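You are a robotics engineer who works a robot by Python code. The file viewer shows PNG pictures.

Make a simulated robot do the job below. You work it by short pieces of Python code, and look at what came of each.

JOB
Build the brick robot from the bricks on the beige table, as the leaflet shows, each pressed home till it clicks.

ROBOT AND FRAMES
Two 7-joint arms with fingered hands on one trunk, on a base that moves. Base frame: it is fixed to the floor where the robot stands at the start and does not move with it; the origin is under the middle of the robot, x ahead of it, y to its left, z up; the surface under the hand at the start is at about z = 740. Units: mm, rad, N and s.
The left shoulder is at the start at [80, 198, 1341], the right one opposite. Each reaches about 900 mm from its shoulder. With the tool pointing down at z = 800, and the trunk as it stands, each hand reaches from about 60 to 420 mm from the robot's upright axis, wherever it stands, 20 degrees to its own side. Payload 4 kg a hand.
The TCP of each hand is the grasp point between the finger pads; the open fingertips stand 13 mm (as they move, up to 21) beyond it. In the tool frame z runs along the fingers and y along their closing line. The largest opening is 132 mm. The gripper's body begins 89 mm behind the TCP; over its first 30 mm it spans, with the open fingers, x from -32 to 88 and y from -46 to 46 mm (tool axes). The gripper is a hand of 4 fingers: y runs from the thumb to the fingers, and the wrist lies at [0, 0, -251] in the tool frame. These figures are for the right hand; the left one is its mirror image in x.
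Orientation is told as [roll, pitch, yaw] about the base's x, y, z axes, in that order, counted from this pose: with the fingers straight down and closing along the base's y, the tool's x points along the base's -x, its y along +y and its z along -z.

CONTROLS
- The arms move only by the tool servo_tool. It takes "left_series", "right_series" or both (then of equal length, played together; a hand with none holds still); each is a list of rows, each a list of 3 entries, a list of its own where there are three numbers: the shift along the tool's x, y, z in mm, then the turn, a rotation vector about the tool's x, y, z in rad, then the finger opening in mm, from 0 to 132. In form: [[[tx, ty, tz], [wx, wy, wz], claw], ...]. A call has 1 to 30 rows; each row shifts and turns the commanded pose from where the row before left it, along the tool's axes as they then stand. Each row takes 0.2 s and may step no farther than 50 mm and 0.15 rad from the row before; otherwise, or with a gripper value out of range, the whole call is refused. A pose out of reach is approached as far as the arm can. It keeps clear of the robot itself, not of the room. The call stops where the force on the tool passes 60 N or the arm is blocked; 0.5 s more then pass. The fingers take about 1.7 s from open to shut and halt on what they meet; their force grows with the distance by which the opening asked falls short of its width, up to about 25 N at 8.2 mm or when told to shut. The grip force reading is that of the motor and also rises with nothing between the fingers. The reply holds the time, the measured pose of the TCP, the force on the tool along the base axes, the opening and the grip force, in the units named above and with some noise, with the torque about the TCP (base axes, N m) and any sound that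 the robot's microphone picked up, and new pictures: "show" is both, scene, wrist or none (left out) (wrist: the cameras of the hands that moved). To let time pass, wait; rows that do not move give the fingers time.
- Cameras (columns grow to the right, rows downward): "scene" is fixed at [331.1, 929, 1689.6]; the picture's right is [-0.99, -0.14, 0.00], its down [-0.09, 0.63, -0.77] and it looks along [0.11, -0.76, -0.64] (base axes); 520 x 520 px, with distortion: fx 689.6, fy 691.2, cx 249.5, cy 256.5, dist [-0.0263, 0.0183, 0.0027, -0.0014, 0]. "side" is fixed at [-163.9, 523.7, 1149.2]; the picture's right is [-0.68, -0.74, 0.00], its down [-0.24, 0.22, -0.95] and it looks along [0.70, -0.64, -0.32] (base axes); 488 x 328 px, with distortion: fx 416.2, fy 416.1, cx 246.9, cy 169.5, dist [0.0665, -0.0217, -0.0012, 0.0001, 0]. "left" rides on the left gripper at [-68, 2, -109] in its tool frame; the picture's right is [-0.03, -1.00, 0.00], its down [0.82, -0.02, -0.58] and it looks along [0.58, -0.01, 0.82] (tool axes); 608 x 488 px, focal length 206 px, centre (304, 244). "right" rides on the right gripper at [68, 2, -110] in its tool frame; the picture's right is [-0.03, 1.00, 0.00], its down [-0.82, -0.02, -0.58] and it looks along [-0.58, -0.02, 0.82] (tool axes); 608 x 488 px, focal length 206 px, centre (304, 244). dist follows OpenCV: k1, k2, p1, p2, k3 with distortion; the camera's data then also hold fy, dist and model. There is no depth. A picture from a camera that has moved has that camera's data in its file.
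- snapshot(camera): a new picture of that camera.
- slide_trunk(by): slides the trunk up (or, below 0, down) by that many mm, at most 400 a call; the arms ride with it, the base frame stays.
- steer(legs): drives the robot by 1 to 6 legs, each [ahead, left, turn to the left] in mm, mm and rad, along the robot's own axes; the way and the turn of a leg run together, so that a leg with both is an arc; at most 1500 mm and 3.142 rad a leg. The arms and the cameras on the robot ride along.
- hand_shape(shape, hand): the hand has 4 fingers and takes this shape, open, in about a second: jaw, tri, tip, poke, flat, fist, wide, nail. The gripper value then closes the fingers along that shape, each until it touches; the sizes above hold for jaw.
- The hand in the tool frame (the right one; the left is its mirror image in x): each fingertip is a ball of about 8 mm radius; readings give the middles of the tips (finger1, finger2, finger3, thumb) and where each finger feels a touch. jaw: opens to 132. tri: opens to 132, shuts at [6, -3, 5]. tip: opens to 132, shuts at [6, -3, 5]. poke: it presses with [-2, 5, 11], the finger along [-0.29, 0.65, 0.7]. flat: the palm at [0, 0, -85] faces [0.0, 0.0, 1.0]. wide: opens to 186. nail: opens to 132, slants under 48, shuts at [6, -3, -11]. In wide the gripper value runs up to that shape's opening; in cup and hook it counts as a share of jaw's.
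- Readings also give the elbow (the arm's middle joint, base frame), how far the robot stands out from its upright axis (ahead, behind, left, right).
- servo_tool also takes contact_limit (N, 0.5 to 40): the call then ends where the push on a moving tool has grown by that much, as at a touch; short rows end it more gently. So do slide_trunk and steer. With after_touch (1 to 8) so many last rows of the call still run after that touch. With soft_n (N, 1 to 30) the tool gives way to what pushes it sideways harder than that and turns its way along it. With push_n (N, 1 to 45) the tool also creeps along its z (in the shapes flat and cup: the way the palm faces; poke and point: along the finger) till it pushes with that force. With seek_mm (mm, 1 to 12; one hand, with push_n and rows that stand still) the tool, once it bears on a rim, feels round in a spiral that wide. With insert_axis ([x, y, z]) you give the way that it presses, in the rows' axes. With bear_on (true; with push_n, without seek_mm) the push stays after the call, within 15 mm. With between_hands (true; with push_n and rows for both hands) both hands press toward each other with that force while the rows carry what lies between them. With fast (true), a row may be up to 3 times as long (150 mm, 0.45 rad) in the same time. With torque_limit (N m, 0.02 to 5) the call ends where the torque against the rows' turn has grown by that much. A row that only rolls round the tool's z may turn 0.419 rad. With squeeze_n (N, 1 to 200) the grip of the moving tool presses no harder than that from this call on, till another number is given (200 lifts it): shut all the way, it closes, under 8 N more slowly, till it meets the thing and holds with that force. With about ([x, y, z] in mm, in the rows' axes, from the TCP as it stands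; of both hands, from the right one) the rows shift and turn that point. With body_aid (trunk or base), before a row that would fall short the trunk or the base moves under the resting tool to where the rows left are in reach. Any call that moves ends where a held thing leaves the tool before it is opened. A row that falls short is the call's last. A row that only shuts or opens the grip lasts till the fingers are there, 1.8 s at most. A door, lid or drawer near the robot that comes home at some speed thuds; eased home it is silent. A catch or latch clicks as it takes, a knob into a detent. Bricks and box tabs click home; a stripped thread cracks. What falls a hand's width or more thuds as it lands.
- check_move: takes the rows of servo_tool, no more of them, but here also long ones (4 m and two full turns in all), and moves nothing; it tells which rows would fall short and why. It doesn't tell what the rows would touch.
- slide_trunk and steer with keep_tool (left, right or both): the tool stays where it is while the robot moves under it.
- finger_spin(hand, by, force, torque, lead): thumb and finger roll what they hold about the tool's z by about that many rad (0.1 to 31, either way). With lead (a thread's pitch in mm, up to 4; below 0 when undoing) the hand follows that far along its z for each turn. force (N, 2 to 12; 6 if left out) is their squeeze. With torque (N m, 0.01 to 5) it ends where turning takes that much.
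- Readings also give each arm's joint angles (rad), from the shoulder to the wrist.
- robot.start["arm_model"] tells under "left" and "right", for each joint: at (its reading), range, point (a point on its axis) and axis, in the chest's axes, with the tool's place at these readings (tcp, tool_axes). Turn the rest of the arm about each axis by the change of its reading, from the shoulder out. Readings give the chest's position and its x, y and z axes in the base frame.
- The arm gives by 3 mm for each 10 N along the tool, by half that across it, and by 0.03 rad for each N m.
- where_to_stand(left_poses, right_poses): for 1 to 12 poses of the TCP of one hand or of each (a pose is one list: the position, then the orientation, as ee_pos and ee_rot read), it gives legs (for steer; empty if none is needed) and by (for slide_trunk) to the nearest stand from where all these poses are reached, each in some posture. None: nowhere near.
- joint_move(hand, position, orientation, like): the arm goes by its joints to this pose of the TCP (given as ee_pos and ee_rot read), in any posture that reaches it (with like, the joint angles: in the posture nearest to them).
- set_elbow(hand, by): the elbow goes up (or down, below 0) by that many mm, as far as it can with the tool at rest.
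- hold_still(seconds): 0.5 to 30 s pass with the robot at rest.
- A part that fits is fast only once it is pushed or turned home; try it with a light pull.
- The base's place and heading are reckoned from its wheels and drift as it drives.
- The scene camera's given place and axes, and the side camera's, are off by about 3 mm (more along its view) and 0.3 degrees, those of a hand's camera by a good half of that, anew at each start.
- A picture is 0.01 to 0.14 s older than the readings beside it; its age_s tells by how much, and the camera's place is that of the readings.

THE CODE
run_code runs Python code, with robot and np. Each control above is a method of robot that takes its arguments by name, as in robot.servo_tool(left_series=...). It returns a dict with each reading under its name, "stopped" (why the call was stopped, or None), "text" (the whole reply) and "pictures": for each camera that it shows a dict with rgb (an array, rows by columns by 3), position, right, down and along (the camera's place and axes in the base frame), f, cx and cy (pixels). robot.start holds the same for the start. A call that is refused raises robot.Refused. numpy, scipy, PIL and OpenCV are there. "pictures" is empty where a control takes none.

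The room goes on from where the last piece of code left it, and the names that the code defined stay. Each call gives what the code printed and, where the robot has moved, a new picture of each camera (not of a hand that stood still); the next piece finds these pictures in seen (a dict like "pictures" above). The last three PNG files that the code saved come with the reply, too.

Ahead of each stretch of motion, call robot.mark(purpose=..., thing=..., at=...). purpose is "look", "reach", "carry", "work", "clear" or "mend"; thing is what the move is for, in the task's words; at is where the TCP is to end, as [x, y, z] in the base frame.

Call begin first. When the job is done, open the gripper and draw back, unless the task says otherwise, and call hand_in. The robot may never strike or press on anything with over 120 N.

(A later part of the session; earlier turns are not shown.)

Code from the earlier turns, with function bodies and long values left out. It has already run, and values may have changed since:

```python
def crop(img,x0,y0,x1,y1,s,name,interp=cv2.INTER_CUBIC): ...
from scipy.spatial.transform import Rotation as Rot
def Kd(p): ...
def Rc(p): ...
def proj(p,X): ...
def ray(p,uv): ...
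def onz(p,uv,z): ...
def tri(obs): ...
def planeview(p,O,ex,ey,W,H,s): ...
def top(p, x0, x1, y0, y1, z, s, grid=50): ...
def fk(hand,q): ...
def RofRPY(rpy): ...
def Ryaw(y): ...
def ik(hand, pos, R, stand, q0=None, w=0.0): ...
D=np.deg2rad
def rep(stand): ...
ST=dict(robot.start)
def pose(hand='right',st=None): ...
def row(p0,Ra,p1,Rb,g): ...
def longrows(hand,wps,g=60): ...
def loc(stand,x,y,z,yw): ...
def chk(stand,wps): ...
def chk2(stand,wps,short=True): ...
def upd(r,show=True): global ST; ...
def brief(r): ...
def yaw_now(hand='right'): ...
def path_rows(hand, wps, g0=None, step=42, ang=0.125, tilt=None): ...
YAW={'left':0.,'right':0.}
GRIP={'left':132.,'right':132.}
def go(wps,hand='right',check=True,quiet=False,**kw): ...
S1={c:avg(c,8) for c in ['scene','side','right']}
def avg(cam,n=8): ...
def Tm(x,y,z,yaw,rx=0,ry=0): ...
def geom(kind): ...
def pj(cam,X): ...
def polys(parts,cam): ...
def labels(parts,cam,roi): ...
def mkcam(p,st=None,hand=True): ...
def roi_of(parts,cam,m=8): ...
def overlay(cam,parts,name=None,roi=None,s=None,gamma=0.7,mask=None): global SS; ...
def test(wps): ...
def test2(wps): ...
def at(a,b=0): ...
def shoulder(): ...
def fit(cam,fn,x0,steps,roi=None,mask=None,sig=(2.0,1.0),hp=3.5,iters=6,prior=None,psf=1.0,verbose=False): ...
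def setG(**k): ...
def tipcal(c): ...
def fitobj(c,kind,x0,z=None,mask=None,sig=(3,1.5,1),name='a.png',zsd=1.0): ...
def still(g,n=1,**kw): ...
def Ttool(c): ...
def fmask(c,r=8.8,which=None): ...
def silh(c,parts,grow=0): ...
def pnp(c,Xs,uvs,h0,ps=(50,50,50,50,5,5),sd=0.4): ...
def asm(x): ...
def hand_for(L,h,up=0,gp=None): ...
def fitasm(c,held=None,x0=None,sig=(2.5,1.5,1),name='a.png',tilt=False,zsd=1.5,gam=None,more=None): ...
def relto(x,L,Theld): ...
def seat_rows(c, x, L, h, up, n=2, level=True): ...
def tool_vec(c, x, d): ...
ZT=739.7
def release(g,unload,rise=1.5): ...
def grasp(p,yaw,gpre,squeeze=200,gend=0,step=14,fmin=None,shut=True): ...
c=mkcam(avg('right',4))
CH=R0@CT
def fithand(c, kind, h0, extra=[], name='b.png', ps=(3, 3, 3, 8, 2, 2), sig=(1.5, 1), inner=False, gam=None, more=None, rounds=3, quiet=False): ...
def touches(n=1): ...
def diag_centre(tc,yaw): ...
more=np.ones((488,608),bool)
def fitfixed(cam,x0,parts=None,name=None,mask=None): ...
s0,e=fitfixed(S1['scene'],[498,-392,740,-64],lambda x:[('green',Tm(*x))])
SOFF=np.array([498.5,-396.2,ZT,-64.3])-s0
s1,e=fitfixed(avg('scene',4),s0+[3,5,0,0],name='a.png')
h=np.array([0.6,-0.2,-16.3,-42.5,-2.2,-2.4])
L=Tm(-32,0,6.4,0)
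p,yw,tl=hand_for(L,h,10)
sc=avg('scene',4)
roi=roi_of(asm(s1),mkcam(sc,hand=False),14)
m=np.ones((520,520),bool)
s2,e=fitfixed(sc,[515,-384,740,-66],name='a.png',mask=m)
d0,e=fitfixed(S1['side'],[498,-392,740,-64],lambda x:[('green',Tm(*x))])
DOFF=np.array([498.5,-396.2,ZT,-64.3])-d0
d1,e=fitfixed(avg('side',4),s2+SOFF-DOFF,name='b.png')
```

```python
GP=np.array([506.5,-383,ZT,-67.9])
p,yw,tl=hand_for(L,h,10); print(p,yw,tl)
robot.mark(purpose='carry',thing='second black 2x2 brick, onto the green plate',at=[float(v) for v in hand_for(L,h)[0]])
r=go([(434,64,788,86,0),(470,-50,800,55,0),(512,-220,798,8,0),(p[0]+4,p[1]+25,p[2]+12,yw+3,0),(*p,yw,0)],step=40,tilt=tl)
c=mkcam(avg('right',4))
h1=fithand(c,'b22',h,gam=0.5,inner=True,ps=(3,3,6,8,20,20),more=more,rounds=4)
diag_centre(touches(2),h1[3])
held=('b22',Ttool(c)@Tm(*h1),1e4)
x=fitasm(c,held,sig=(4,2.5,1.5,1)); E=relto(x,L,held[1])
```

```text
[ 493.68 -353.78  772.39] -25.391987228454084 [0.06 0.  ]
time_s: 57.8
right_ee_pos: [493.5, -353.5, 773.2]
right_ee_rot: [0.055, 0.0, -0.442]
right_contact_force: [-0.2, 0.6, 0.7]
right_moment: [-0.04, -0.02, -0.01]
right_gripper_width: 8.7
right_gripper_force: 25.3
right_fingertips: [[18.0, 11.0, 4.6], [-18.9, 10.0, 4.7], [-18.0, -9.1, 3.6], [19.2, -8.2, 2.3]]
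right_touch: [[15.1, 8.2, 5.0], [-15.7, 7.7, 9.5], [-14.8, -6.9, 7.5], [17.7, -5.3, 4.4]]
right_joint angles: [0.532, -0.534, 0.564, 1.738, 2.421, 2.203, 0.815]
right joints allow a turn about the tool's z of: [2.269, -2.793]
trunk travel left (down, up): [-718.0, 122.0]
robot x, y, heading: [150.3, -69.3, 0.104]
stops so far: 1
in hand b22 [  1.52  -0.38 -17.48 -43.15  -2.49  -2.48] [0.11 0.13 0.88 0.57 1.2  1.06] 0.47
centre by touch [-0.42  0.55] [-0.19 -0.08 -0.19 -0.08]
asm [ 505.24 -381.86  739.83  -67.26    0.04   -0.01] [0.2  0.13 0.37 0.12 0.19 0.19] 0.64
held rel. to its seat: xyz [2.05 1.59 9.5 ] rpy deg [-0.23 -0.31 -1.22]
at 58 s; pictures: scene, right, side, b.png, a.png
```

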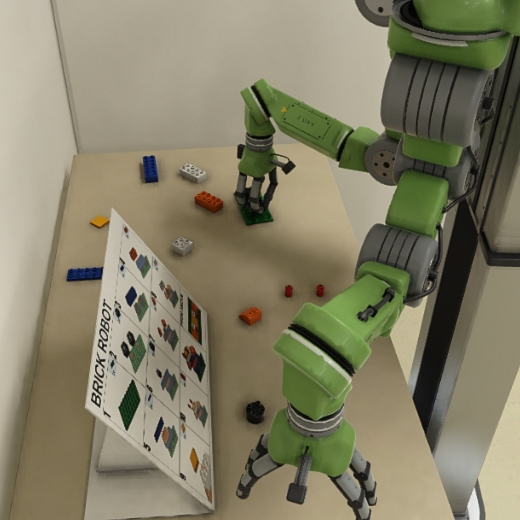

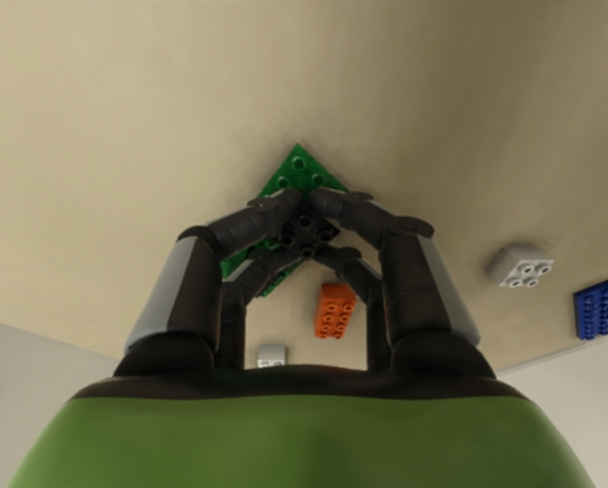

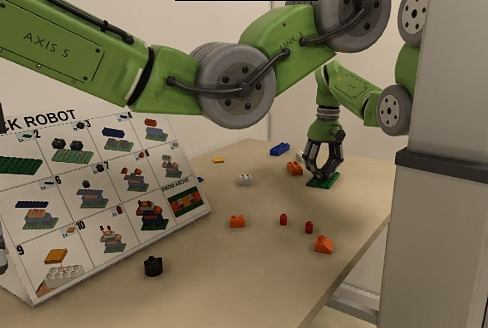

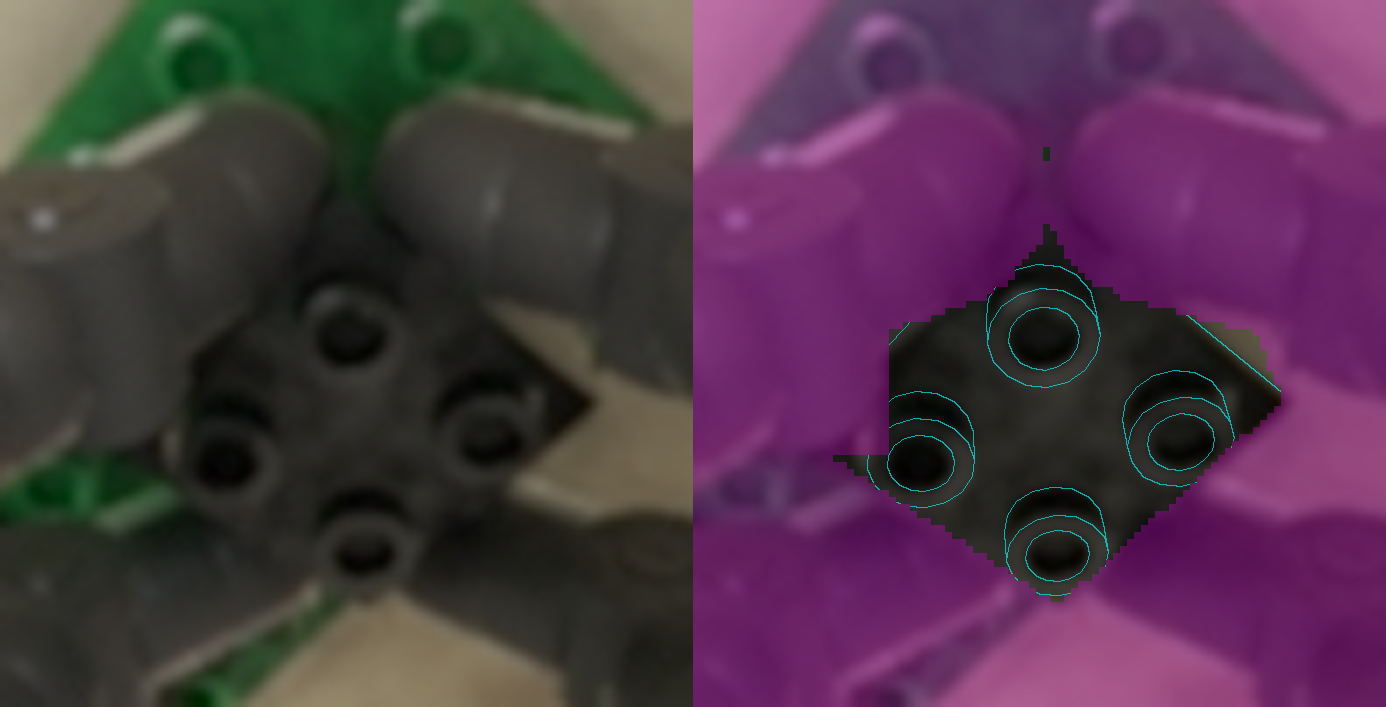

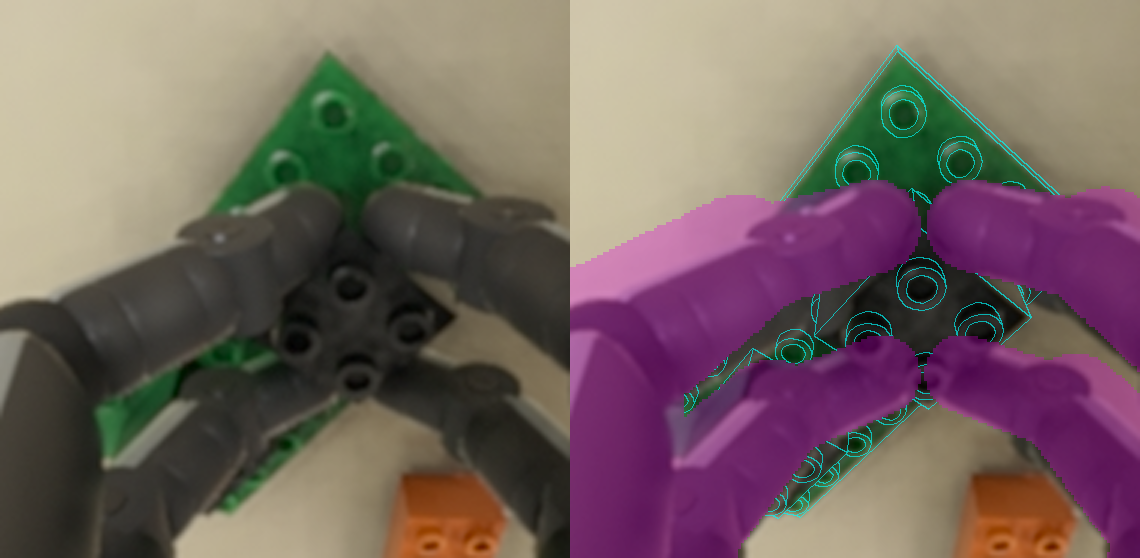

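```python
def along(h,dz):
    h=np.array(h,float); v=(h[:3]+[0,0,19]-CH); h[:3]+=v/v[2]*dz; return h
h=along(h1,1.6); h[3]=-42.8; print(h)
def down_rows(c,n,dz):  # straight down in the base frame
    d=c['Rt'].T@np.array([0,0,-dz]); return [[[float(v) for v in d],[0,0,0],GRIP['right']]]*n
rows=seat_rows(c,x,L,h,6.5)+down_rows(c,6,1.5)
robot.mark(purpose='work',thing='second black 2x2 brick, press onto the plate',at=[float(v) for v in hand_for(L,h,gp=x)[0]])
r=upd(robot.servo_tool(right_series=rows,contact_limit=3))
c=mkcam(avg('right',4))
h1=fithand(c,'b22',h,gam=0.5,inner=True,ps=(3,3,6,8,20,20),more=more,rounds=4)
diag_centre(touches(3),h1[3])
held=('b22',Ttool(c)@Tm(*h1),1e4)
x=fitasm(c,held,x); E=relto(x,L,held[1])
```

```text
[  0.49  -0.35 -15.88 -42.8   -2.49  -2.48]
correction [ 1.55 -0.01  4.61] [ 0.    0.05 -0.87]
time_s: 59.3
right_ee_pos: [493.3, -354.1, 767.6]
right_ee_rot: [0.054, -0.004, -0.428]
right_contact_force: [0.6, -0.3, 0.4]
right_moment: [0.03, 0.01, 0.0]
right_gripper_width: 8.6
right_gripper_force: 25.1
right_fingertips: [[18.0, 11.0, 4.6], [-18.9, 10.0, 4.7], [-18.0, -9.1, 3.6], [19.2, -8.2, 2.3]]
right_touch: [[14.6, 7.9, 4.1], [-14.7, 7.9, 9.6], [-14.8, -6.7, 7.1], [16.3, -5.6, 4.7]]
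right_joint angles: [0.529, -0.532, 0.55, 1.735, 2.435, 2.176, 0.819]
right joints allow a turn about the tool's z of: [2.269, -3.491]
trunk travel left (down, up): [-720.0, 120.0]
robot x, y, heading: [150.3, -69.3, 0.104]
stops so far: 1
stopped in row 5 (right hand): the force on the tool changed by as much as was asked; the commanded pose now lies on the row's line, as far along as the tool got
in hand b22 [  1.53  -0.27 -17.4  -42.95  -2.15  -2.45] [0.11 0.12 0.85 0.56 1.05 1.11] 0.46
centre by touch [-0.3   0.52] [-0.08  0.1  -0.08  0.1 ]
asm [ 506.69 -383.69  740.49  -67.11   -0.03   -0.01] [0.19 0.14 0.35 0.13 0.17 0.17] 0.64
held rel. to its seat: xyz [0.27 0.75 3.33] rpy deg [ 0.3  -0.51 -0.37]
at 59 s; pictures: scene, right, side, b.png, a.png
```

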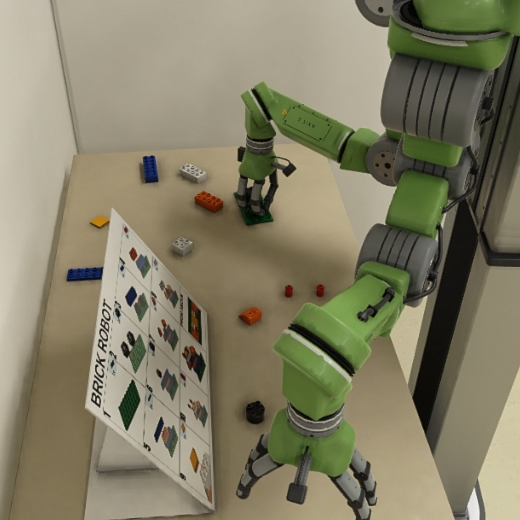

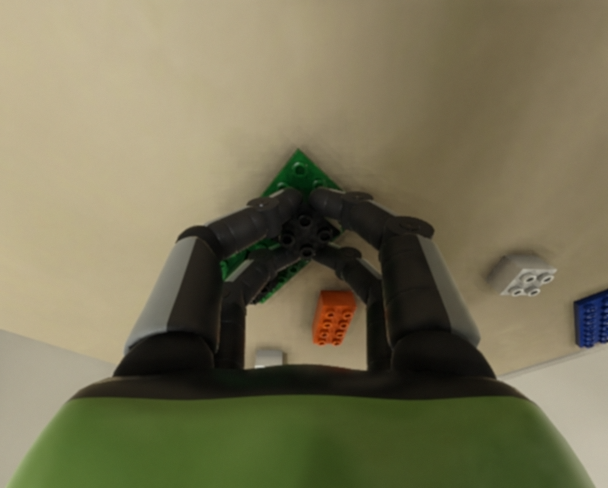

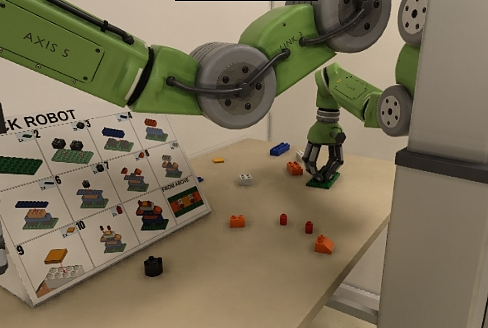

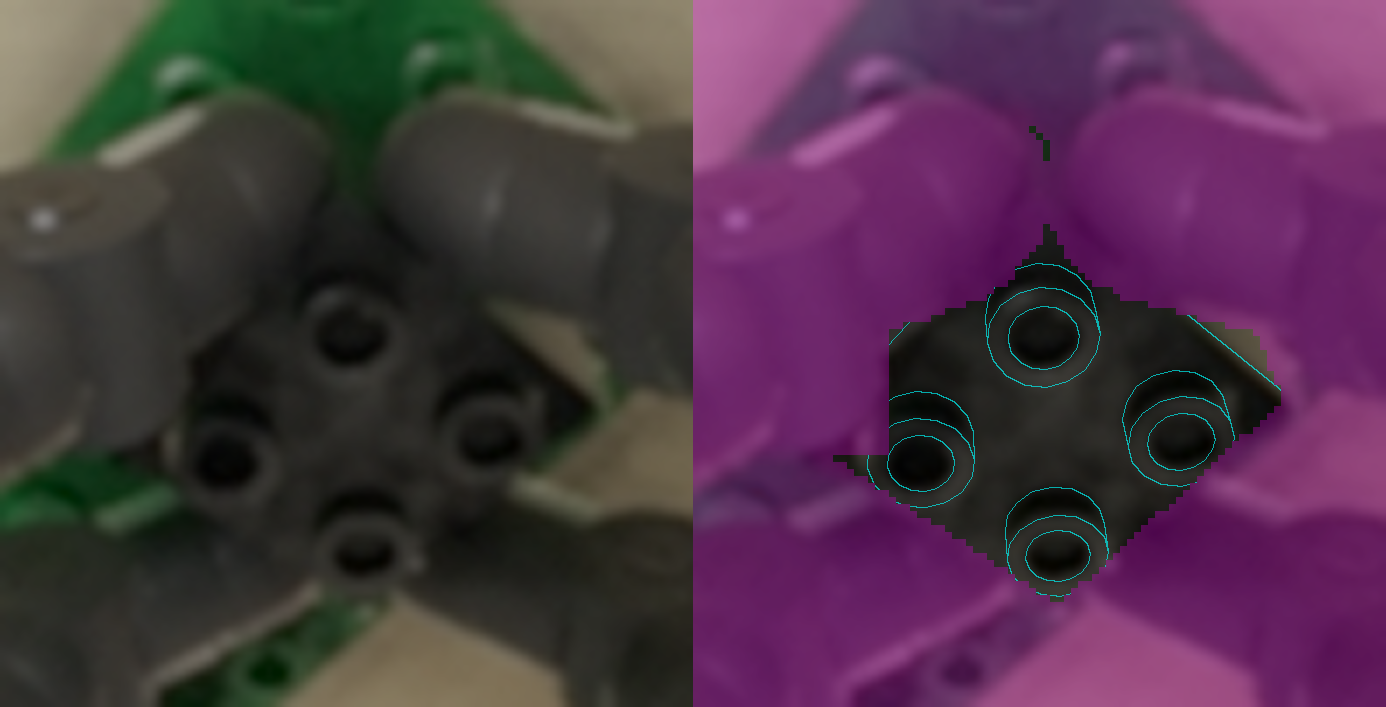

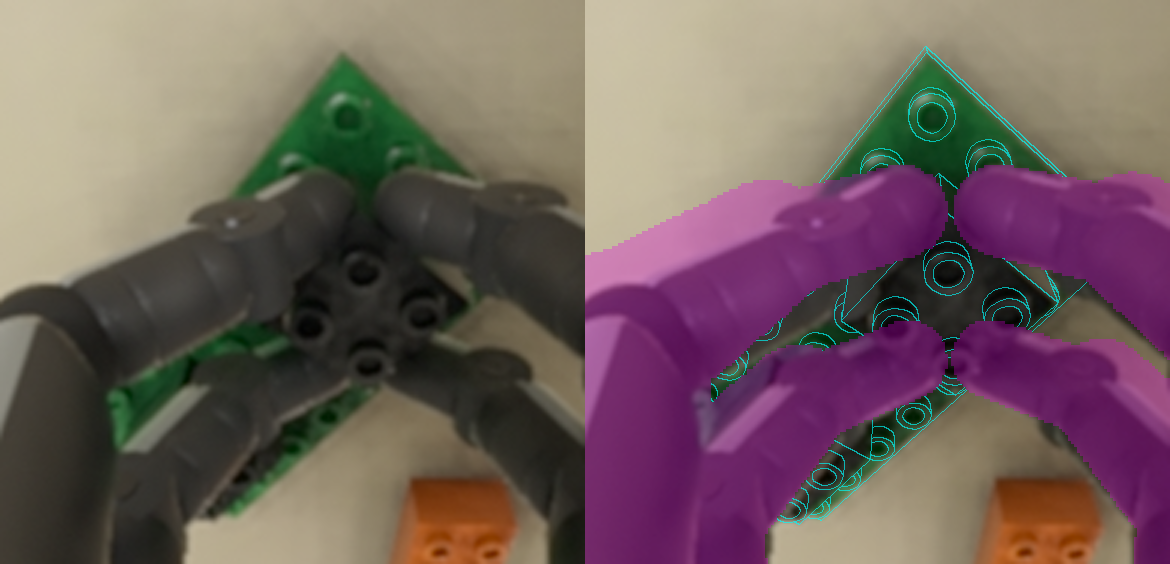

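```python
def press(f,n=5,**kw):
    p,R=pose(); ax=[float(v) for v in R.T@np.array([0,0,-1.])]
    return still(GRIP['right'],n,push_n=f,insert_axis=ax,**kw)
def look(kind,h,x,L,**kw):
    c=mkcam(avg('right',4)); h1=fithand(c,kind,h,**kw)
    held=(kind,Ttool(c)@Tm(*h1),1e4); x=fitasm(c,held,x); E=relto(x,L,held[1]); return c,h1,x,E
try: r=press(38)
except robot.Refused as ex: print(ex); r=still(0,5,push_n=38)
c,h1,x,E=look('b22',h1,x,L,gam=0.5,inner=True,ps=(3,3,6,8,20,20),more=more)
```

```text
time_s: 60.7
right_ee_pos: [493.0, -353.9, 761.7]
right_ee_rot: [0.057, -0.014, -0.426]
right_contact_force: [-5.4, 1.6, 31.9]
right_mean force: [-4.26, 1.35, 24.93]
right_moment: [0.01, -0.06, 0.01]
right_gripper_width: 10.2
right_gripper_force: 25.1
right_fingertips: [[18.0, 11.0, 4.6], [-18.9, 10.0, 4.7], [-18.3, -9.9, 2.8], [20.2, -6.6, 2.1]]
right_touch: [[15.8, 9.2, 8.2], [-13.6, 7.6, 9.6], [-16.2, -6.8, 9.2], [16.9, -5.3, 4.3]]
right_joint angles: [0.534, -0.52, 0.529, 1.726, 2.461, 2.136, 0.834]
right joints allow a turn about the tool's z of: [2.094, -3.84]
trunk travel left (down, up): [-720.0, 120.0]
robot x, y, heading: [150.3, -69.3, 0.104]
stops so far: 1
in hand b22 [  1.63  -0.14 -16.3  -43.79  -2.65  -3.6 ] [0.11 0.12 0.85 0.54 1.15 1.04] 0.46
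asm [ 504.81 -382.66  738.78  -67.61   -0.1     0.09] [0.18 0.14 0.28 0.13 0.18 0.17] 0.67
held rel. to its seat: xyz [1.72 1.87 0.22] rpy deg [ 0.36 -2.   -0.62]
at 61 s; pictures: scene, right, side, b.png, a.png
```

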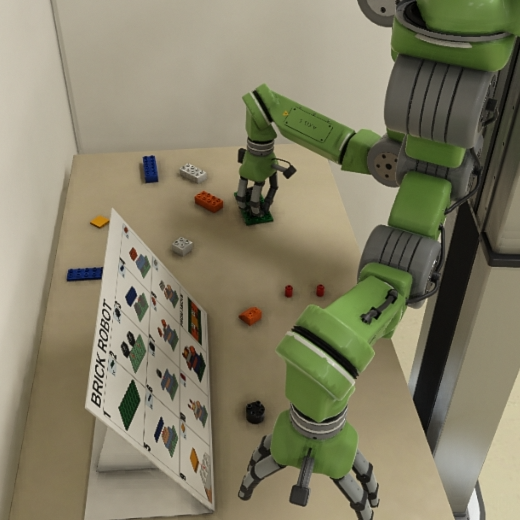

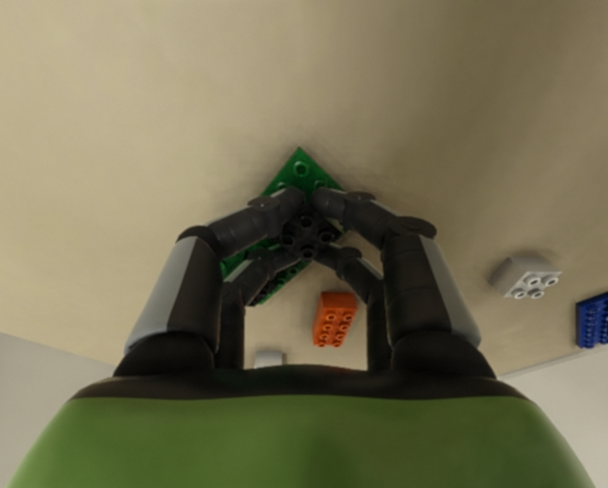

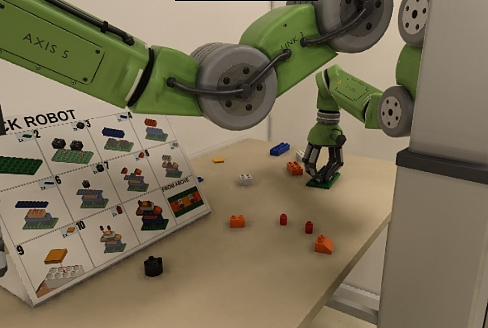

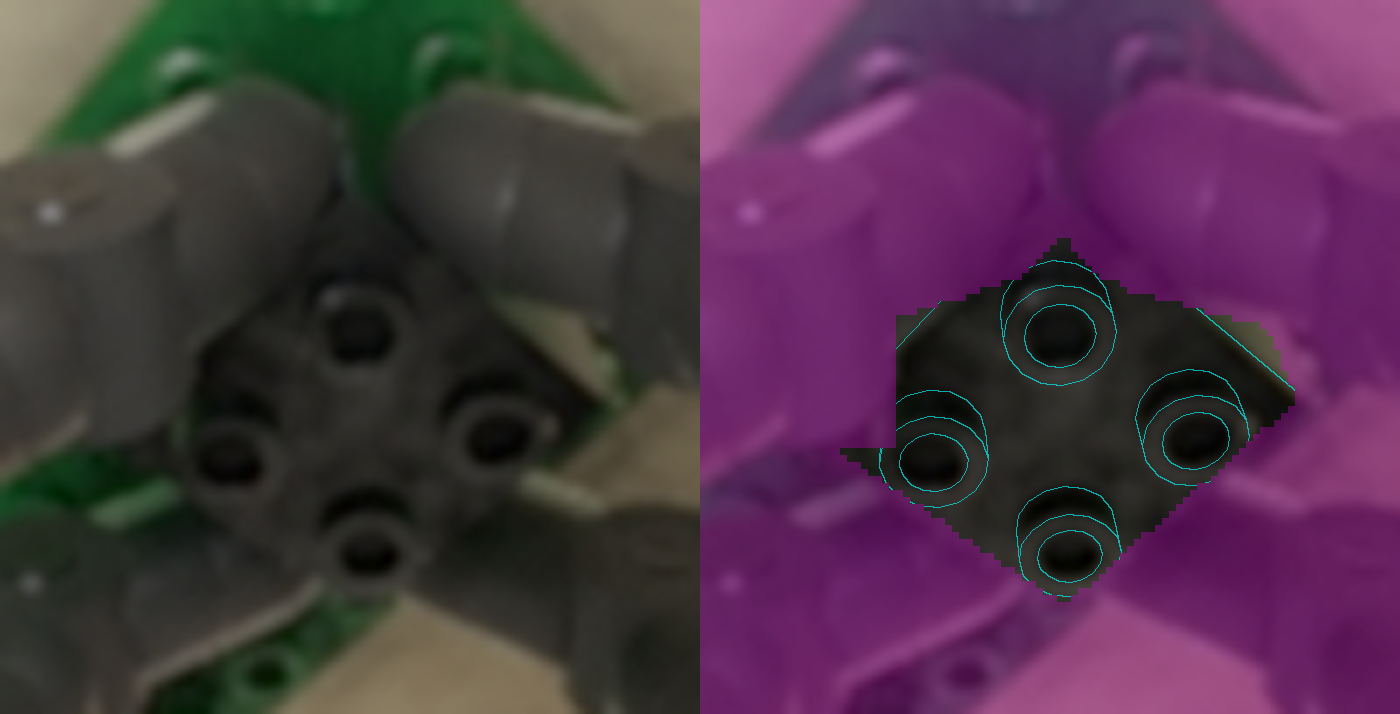

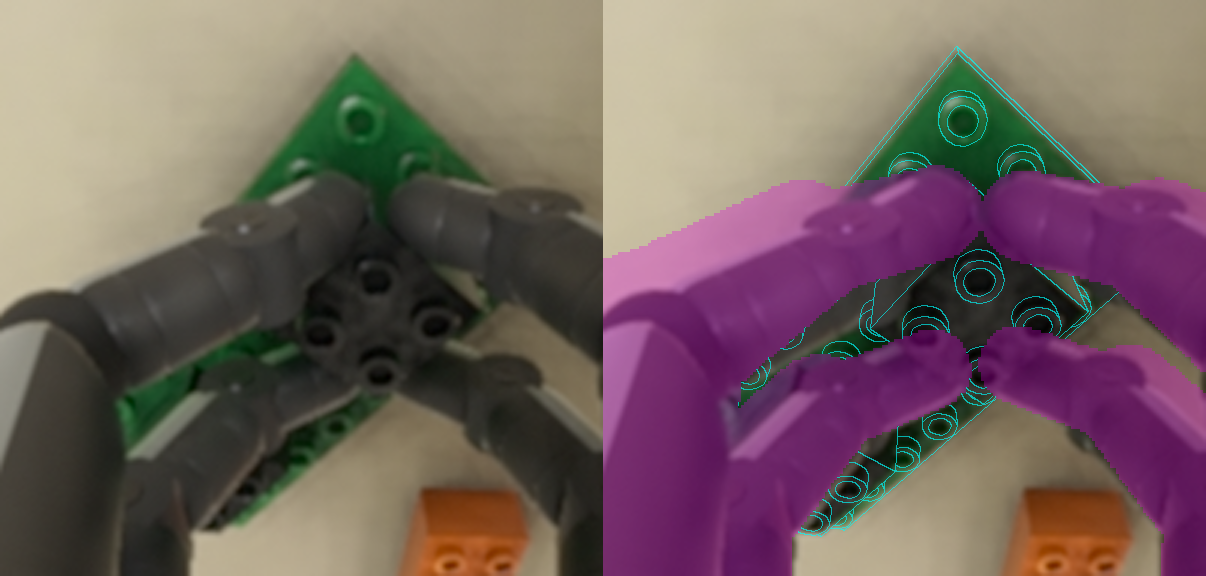

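```python
r=press(42,5)
c,h1,x,E=look('b22',h1,x,L,gam=0.5,inner=True,ps=(3,3,6,8,20,20),more=more,name=None)
```

```text
time_s: 61.9
right_ee_pos: [493.0, -354.1, 761.5]
right_ee_rot: [0.056, -0.018, -0.427]
right_contact_force: [-7.6, 1.9, 41.9]
right_mean force: [-7.6, 1.75, 40.35]
right_moment: [0.02, 0.06, 0.07]
right_gripper_width: 10.9
right_gripper_force: 24.5
right_fingertips: [[17.6, 12.4, 2.9], [-18.9, 10.0, 4.7], [-18.1, -8.9, 3.4], [20.2, -6.6, 2.1]]
right_touch: [[16.8, 9.3, 7.5], [-14.0, 8.2, 8.7], [-17.1, -6.8, 9.7], [16.3, -4.7, 5.2]]
right_joint angles: [0.536, -0.515, 0.527, 1.723, 2.463, 2.135, 0.834]
right joints allow a turn about the tool's z of: [2.094, -3.84]
trunk travel left (down, up): [-720.0, 120.0]
robot x, y, heading: [150.3, -69.3, 0.104]
stops so far: 1
in hand b22 [  1.57   0.28 -16.17 -43.65  -2.56  -3.  ] [0.11 0.12 0.78 0.56 1.09 1.06] 0.46
asm [ 504.87 -382.68  738.98  -67.55   -0.03   -0.  ] [0.2  0.14 0.28 0.13 0.18 0.17] 0.67
held rel. to its seat: xyz [1.6  2.08 0.03] rpy deg [ 0.5  -1.53 -0.59]
at 62 s; pictures: scene, side, a.png
```

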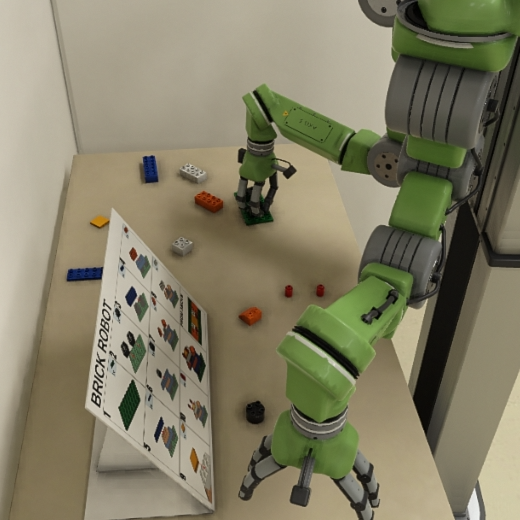

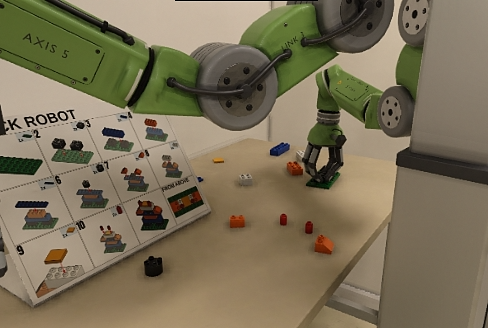

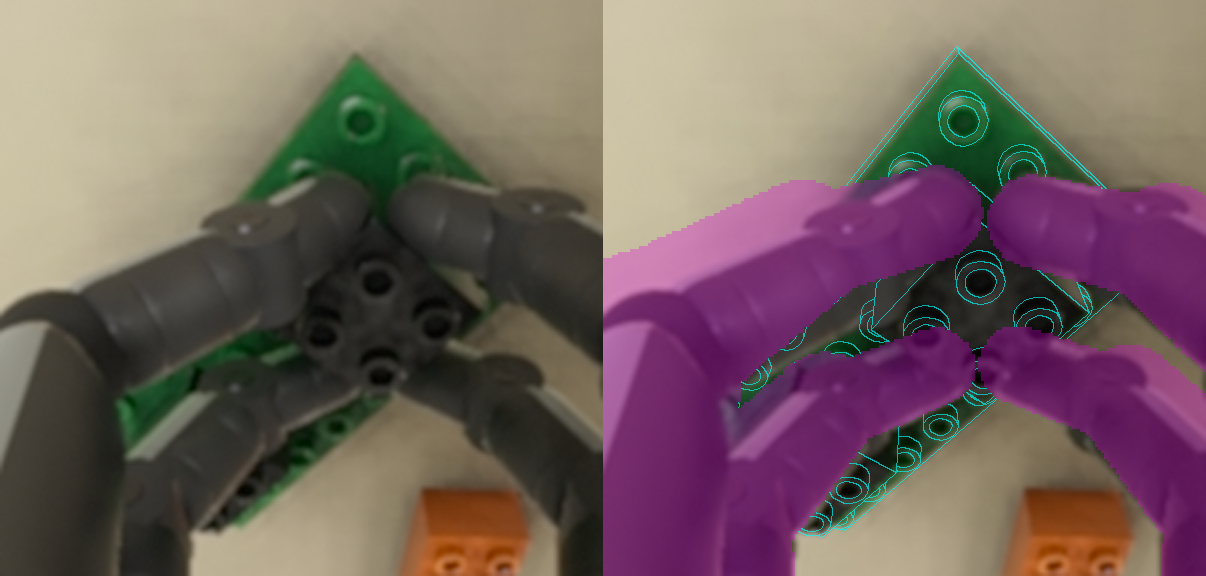

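```python
def release(g,rise=3,k=0.44):
    # take the load off, then open while rising a little
    p,R=pose(); F=np.array(ST['right_contact_force']); up=lambda d:[float(v) for v in R.T@np.array([0,0,d])]
    u=max(0,F[2])*k; g0=GRIP['right']; Z=[0,0,0]
    rows=[[up(u*0.55),Z,g0],[up(u*0.45),Z,g0],[Z,Z,g0],[up(rise*0.3),Z,g],[up(rise*0.3),Z,g],[up(rise*0.4),Z,g]]
    GRIP['right']=g
    return upd(robot.servo_tool(right_series=rows))
GP=np.array([505.5,-383,ZT,-67.4])
robot.mark(purpose='work',thing='second black 2x2 brick, press home from the top',at=[510,-361,783])
r=release(24)
c=mkcam(avg('right',4)); h2=fithand(c,'b22',h1,gam=0.5,inner=True,ps=(3,3,6,8,20,20))
held=('b22',Ttool(c)@Tm(*h2),1e4); x=fitasm(c,held,x); E=relto(x,L,held[1])
```

```text
time_s: 64.4
right_ee_pos: [493.1, -354.5, 767.6]
right_ee_rot: [0.059, -0.001, -0.427]
right_contact_force: [-0.6, 0.8, 0.4]
right_moment: [0.02, 0.03, 0.04]
right_gripper_width: 23.4
right_gripper_force: 0.1
right_fingertips: [[17.6, 20.0, 5.7], [-17.5, 19.3, 4.6], [-18.2, -20.9, 5.3], [18.3, -20.0, 6.2]]
right_joint angles: [0.534, -0.529, 0.548, 1.731, 2.436, 2.18, 0.808]
right joints allow a turn about the tool's z of: [2.269, -3.491]
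trunk travel left (down, up): [-720.0, 120.0]
robot x, y, heading: [150.3, -69.3, 0.104]
stops so far: 1
in hand b22 [ -5.     1.52 -13.34 -38.34   0.77   6.79] [0.24 0.33 2.05 1.49 2.34 2.45] 0.86
asm [ 503.58 -386.33  739.97  -68.61   -0.05    0.02] [0.19 0.17 0.34 0.15 0.18 0.17] 0.74
held rel. to its seat: xyz [-6.65  0.01  7.99] rpy deg [3.54 8.8  6.24]
at 64 s; pictures: scene, right, left, side, b.png, a.png
```

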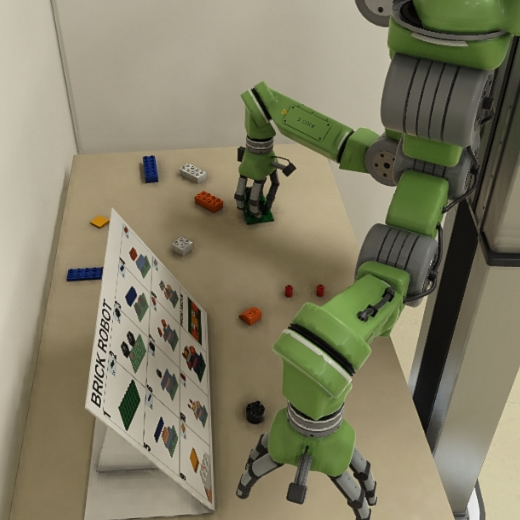

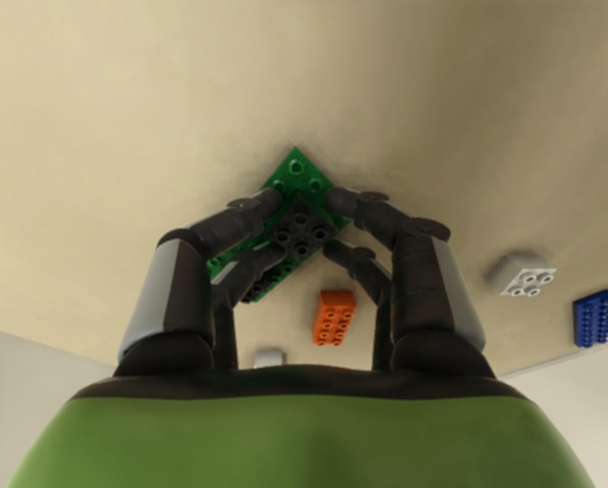

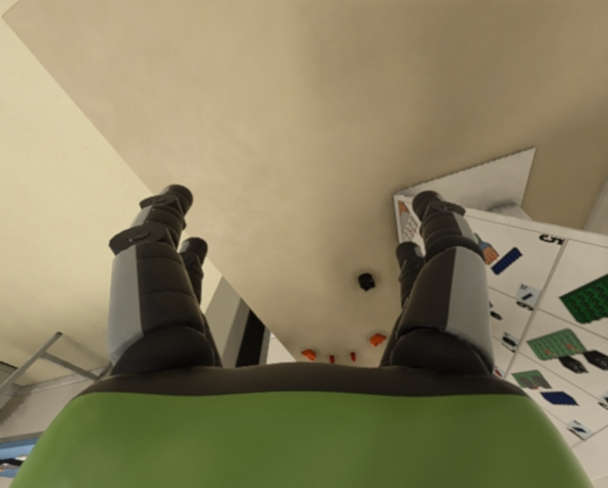

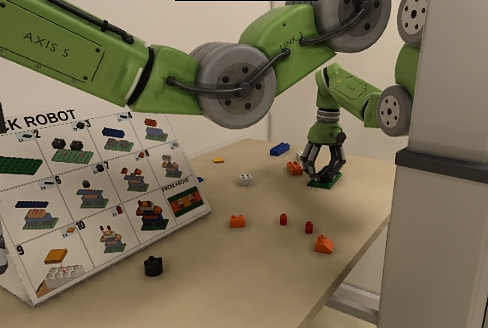

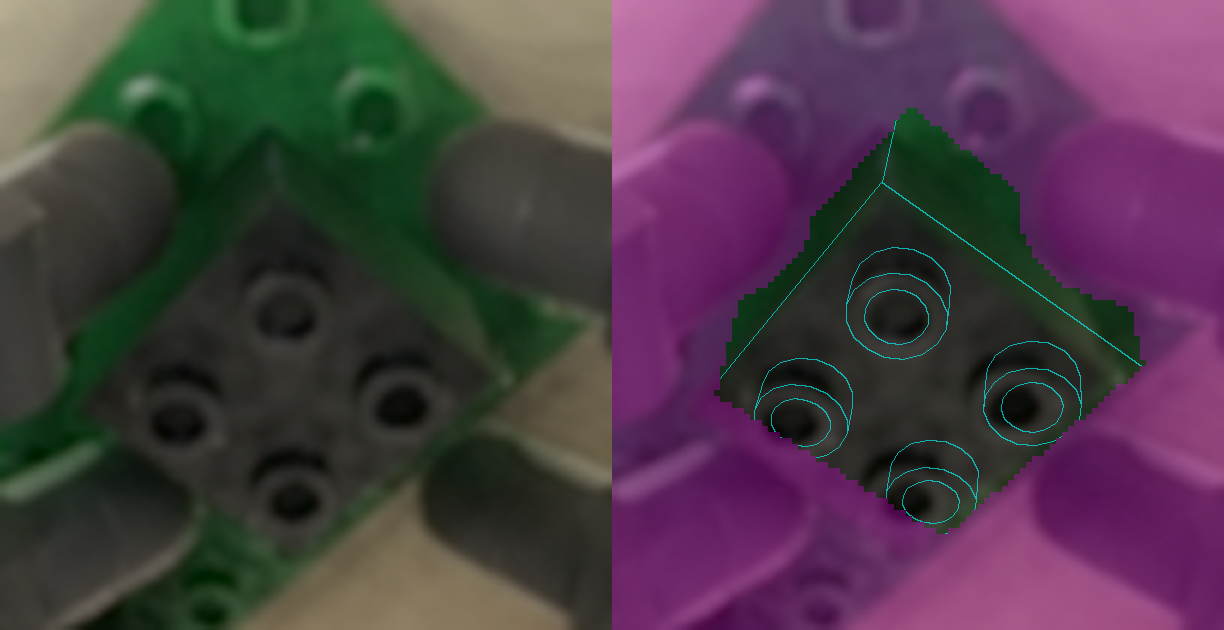

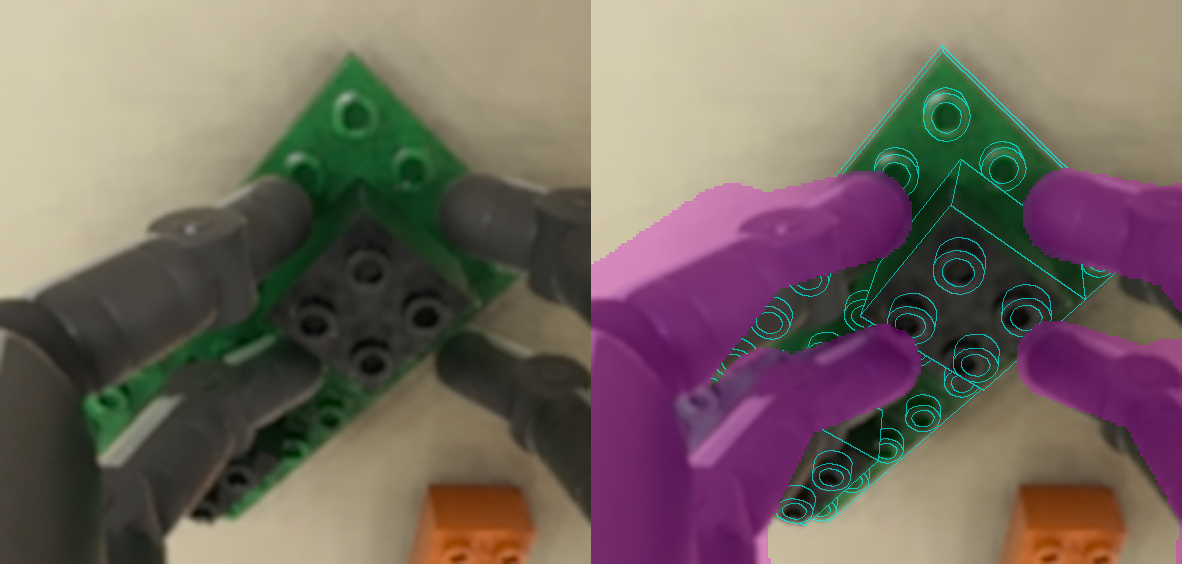

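```python
def T2h(T):
    yw=np.arctan2(T[1,0],T[0,0]); rv=Rot.from_matrix(Rot.from_euler('z',-yw).as_matrix()@T[:3,:3]).as_rotvec()
    for i in range(3): yw+=rv[2]; rv=Rot.from_matrix(Rot.from_euler('z',-yw).as_matrix()@T[:3,:3]).as_rotvec()
    return np.r_[T[:3,3],np.rad2deg([yw,rv[0],rv[1]])]
def seath(c,x,L,up=0): return T2h(np.linalg.inv(Ttool(c))@Tm(*x)@L@Tm(0,0,up,0))
h2=fithand(c,'b22',seath(c,x,L,1.5),gam=0.5,inner=True,ps=(3,3,6,8,20,20))
held=('b22',Ttool(c)@Tm(*h2),1e4); x=fitasm(c,held,x); E=relto(x,L,held[1])
```

```text
in hand b22 [  0.57  -3.49 -19.   -44.31  -3.05  -2.88] [0.1  0.1  0.8  0.46 0.94 0.92] 0.48
asm [ 503.1  -386.39  740.72  -68.74   -0.07   -0.02] [0.19 0.14 0.28 0.13 0.19 0.17] 0.74
held rel. to its seat: xyz [0.73 0.96 1.32] rpy deg [-0.53 -0.54 -0.03]
at 64 s; pictures: b.png, a.png
```

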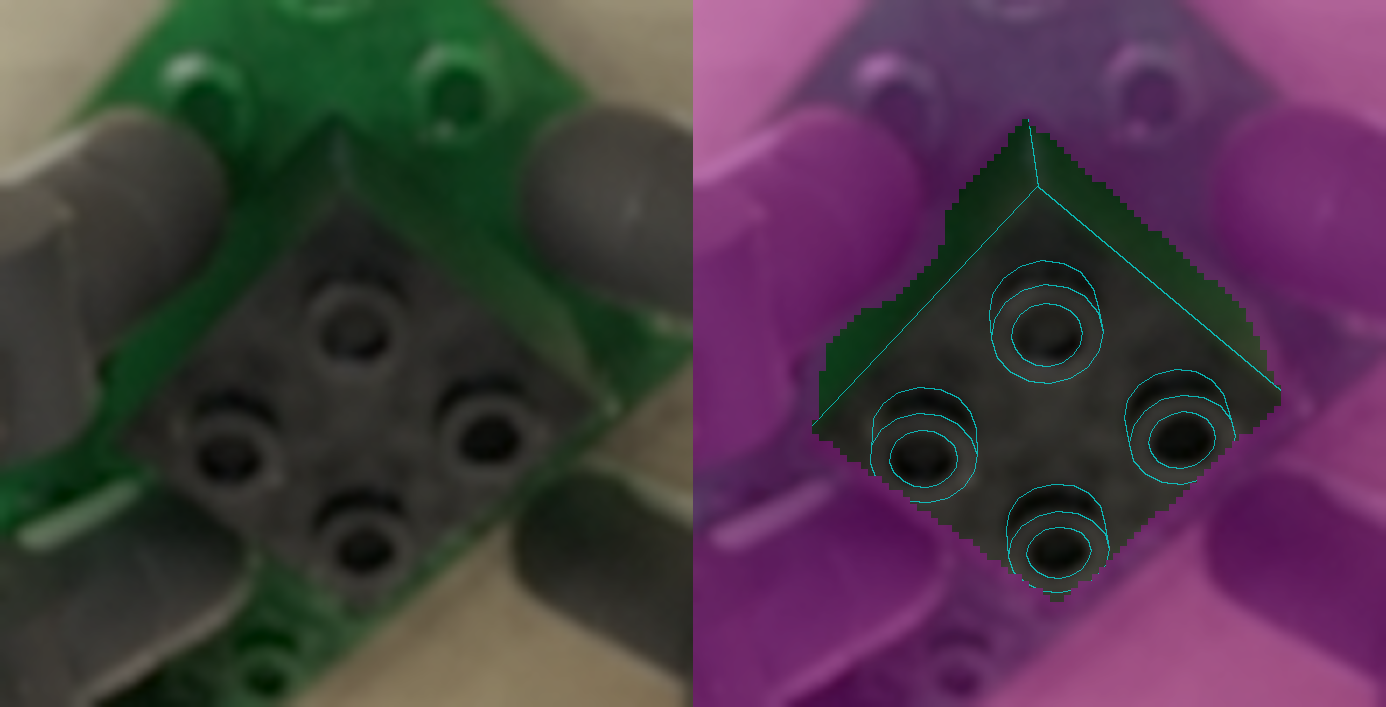

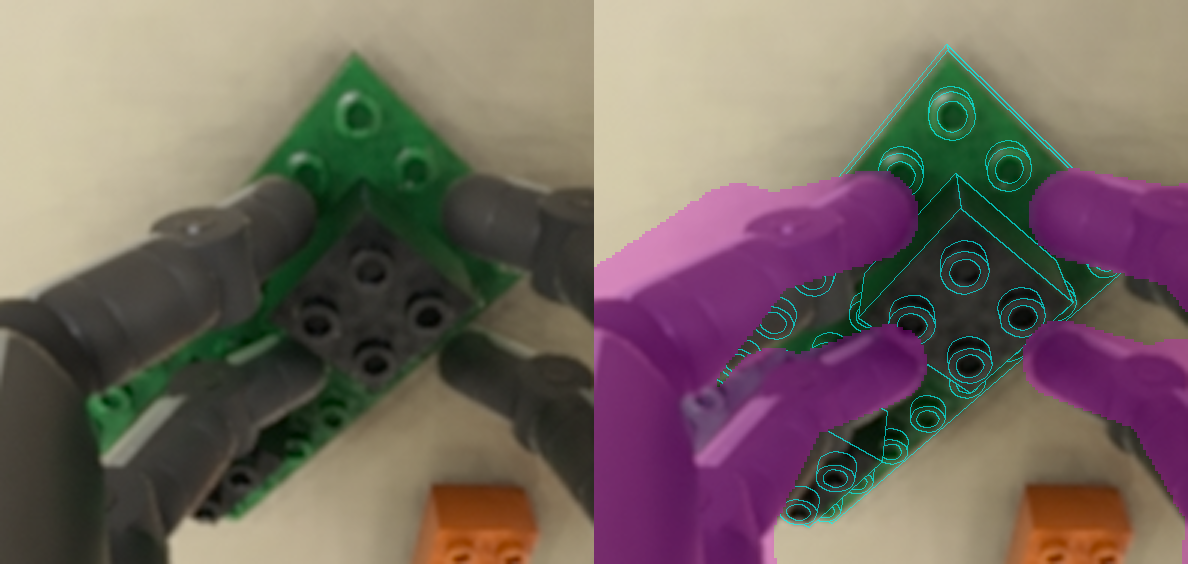

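```python
ctr=(Tm(*x)@L)[:3,3]; yw=yaw_now(); YAW['right']=yw; e=np.array([np.cos(D(yw)),np.sin(D(yw)),0])
ptop=ctr+18*e+[0,0,3+23.6+13]
p0=pose()[0]
r=go([(p0[0],p0[1]-2,p0[2]+20,yw,24),(*(ptop+[0,0,7]-6*e),yw,10),(*(ptop+[0,0,4]),yw,3)],step=12,quiet=True)
r=still(3,1); 
c=mkcam(avg('right',2)); crop(c['rgb'],230,130,380,290,5,'a.png')
```

```text
time_s: 66.5
right_ee_pos: [507.0, -361.3, 790.0]
right_ee_rot: [-0.001, 0.006, -0.428]
right_contact_force: [0.7, -0.4, 0.7]
right_mean force: [-0.13, -0.07, -0.28]
right_moment: [0.0, 0.02, 0.01]
right_gripper_width: 4.2
right_gripper_force: 0.1
right_fingertips: [[18.0, 6.4, 3.9], [-18.3, 8.4, 4.7], [-18.4, -7.7, 4.2], [18.7, -9.4, 4.2]]
right_joint angles: [0.487, -0.503, 0.623, 1.698, 2.297, 2.304, 0.766]
right joints allow a turn about the tool's z of: [2.269, -3.316]
trunk travel left (down, up): [-720.0, 120.0]
robot x, y, heading: [150.3, -69.3, 0.104]
stops so far: 1
at 67 s; pictures: scene, right, side, a.png
```

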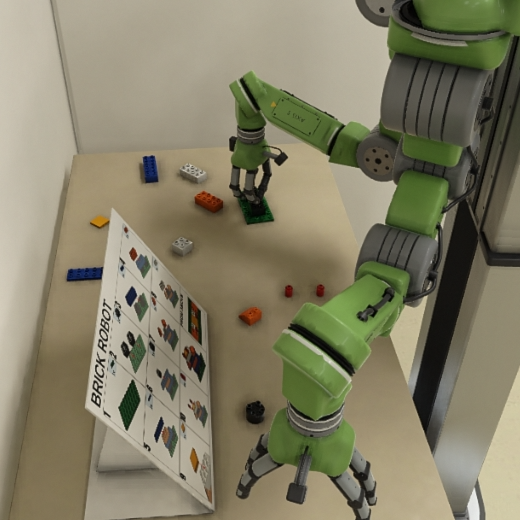

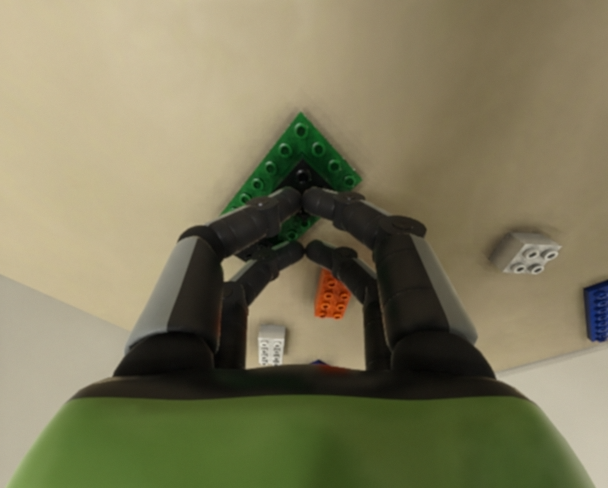

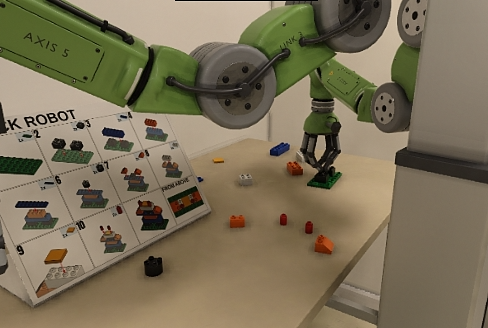

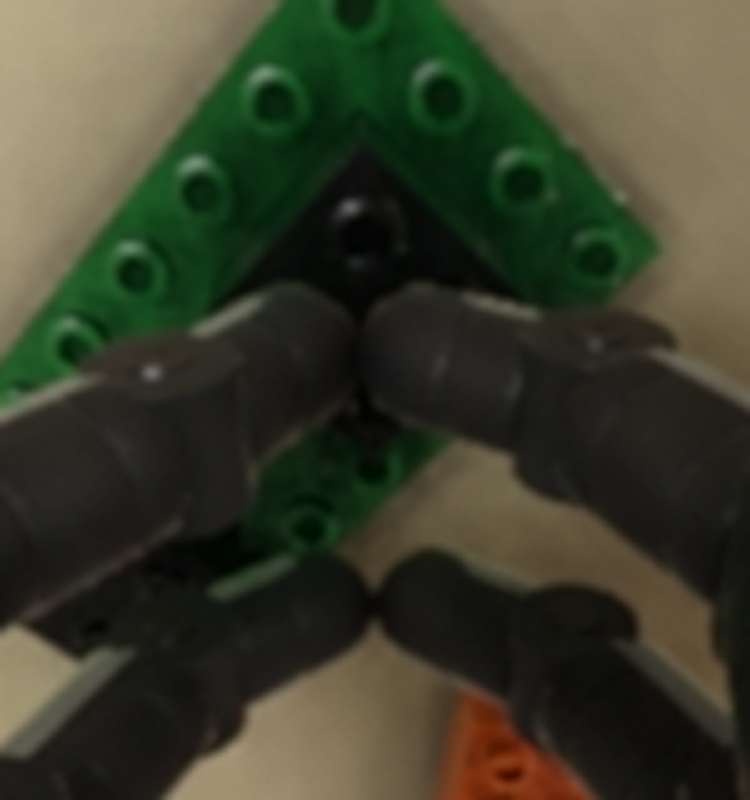

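```python
r=still(3,6,push_n=26)
c=mkcam(avg('right',2)); crop(c['rgb'],230,130,380,290,5,'a.png')
```

```text
time_s: 68.2
right_ee_pos: [508.5, -363.5, 779.8]
right_ee_rot: [-0.01, 0.005, -0.425]
right_contact_force: [-5.3, -4.1, 21.2]
right_mean force: [-3.05, -3.21, 15.93]
right_moment: [-0.04, 0.44, 0.04]
right_gripper_width: 6.8
right_gripper_force: 11.2
right_fingertips: [[18.1, 4.8, 2.6], [-18.2, 5.4, 3.1], [-18.5, -6.6, 3.1], [18.8, -5.6, 0.7]]
right_touch: [-, -, -, [16.4, -5.4, 7.8]]
right_joint angles: [0.485, -0.476, 0.592, 1.677, 2.318, 2.26, 0.794]
right joints allow a turn about the tool's z of: [2.269, -3.84]
trunk travel left (down, up): [-720.0, 120.0]
robot x, y, heading: [150.3, -69.4, 0.104]
heard: click
stops so far: 1
at 68 s; pictures: scene, right, side, a.png
```

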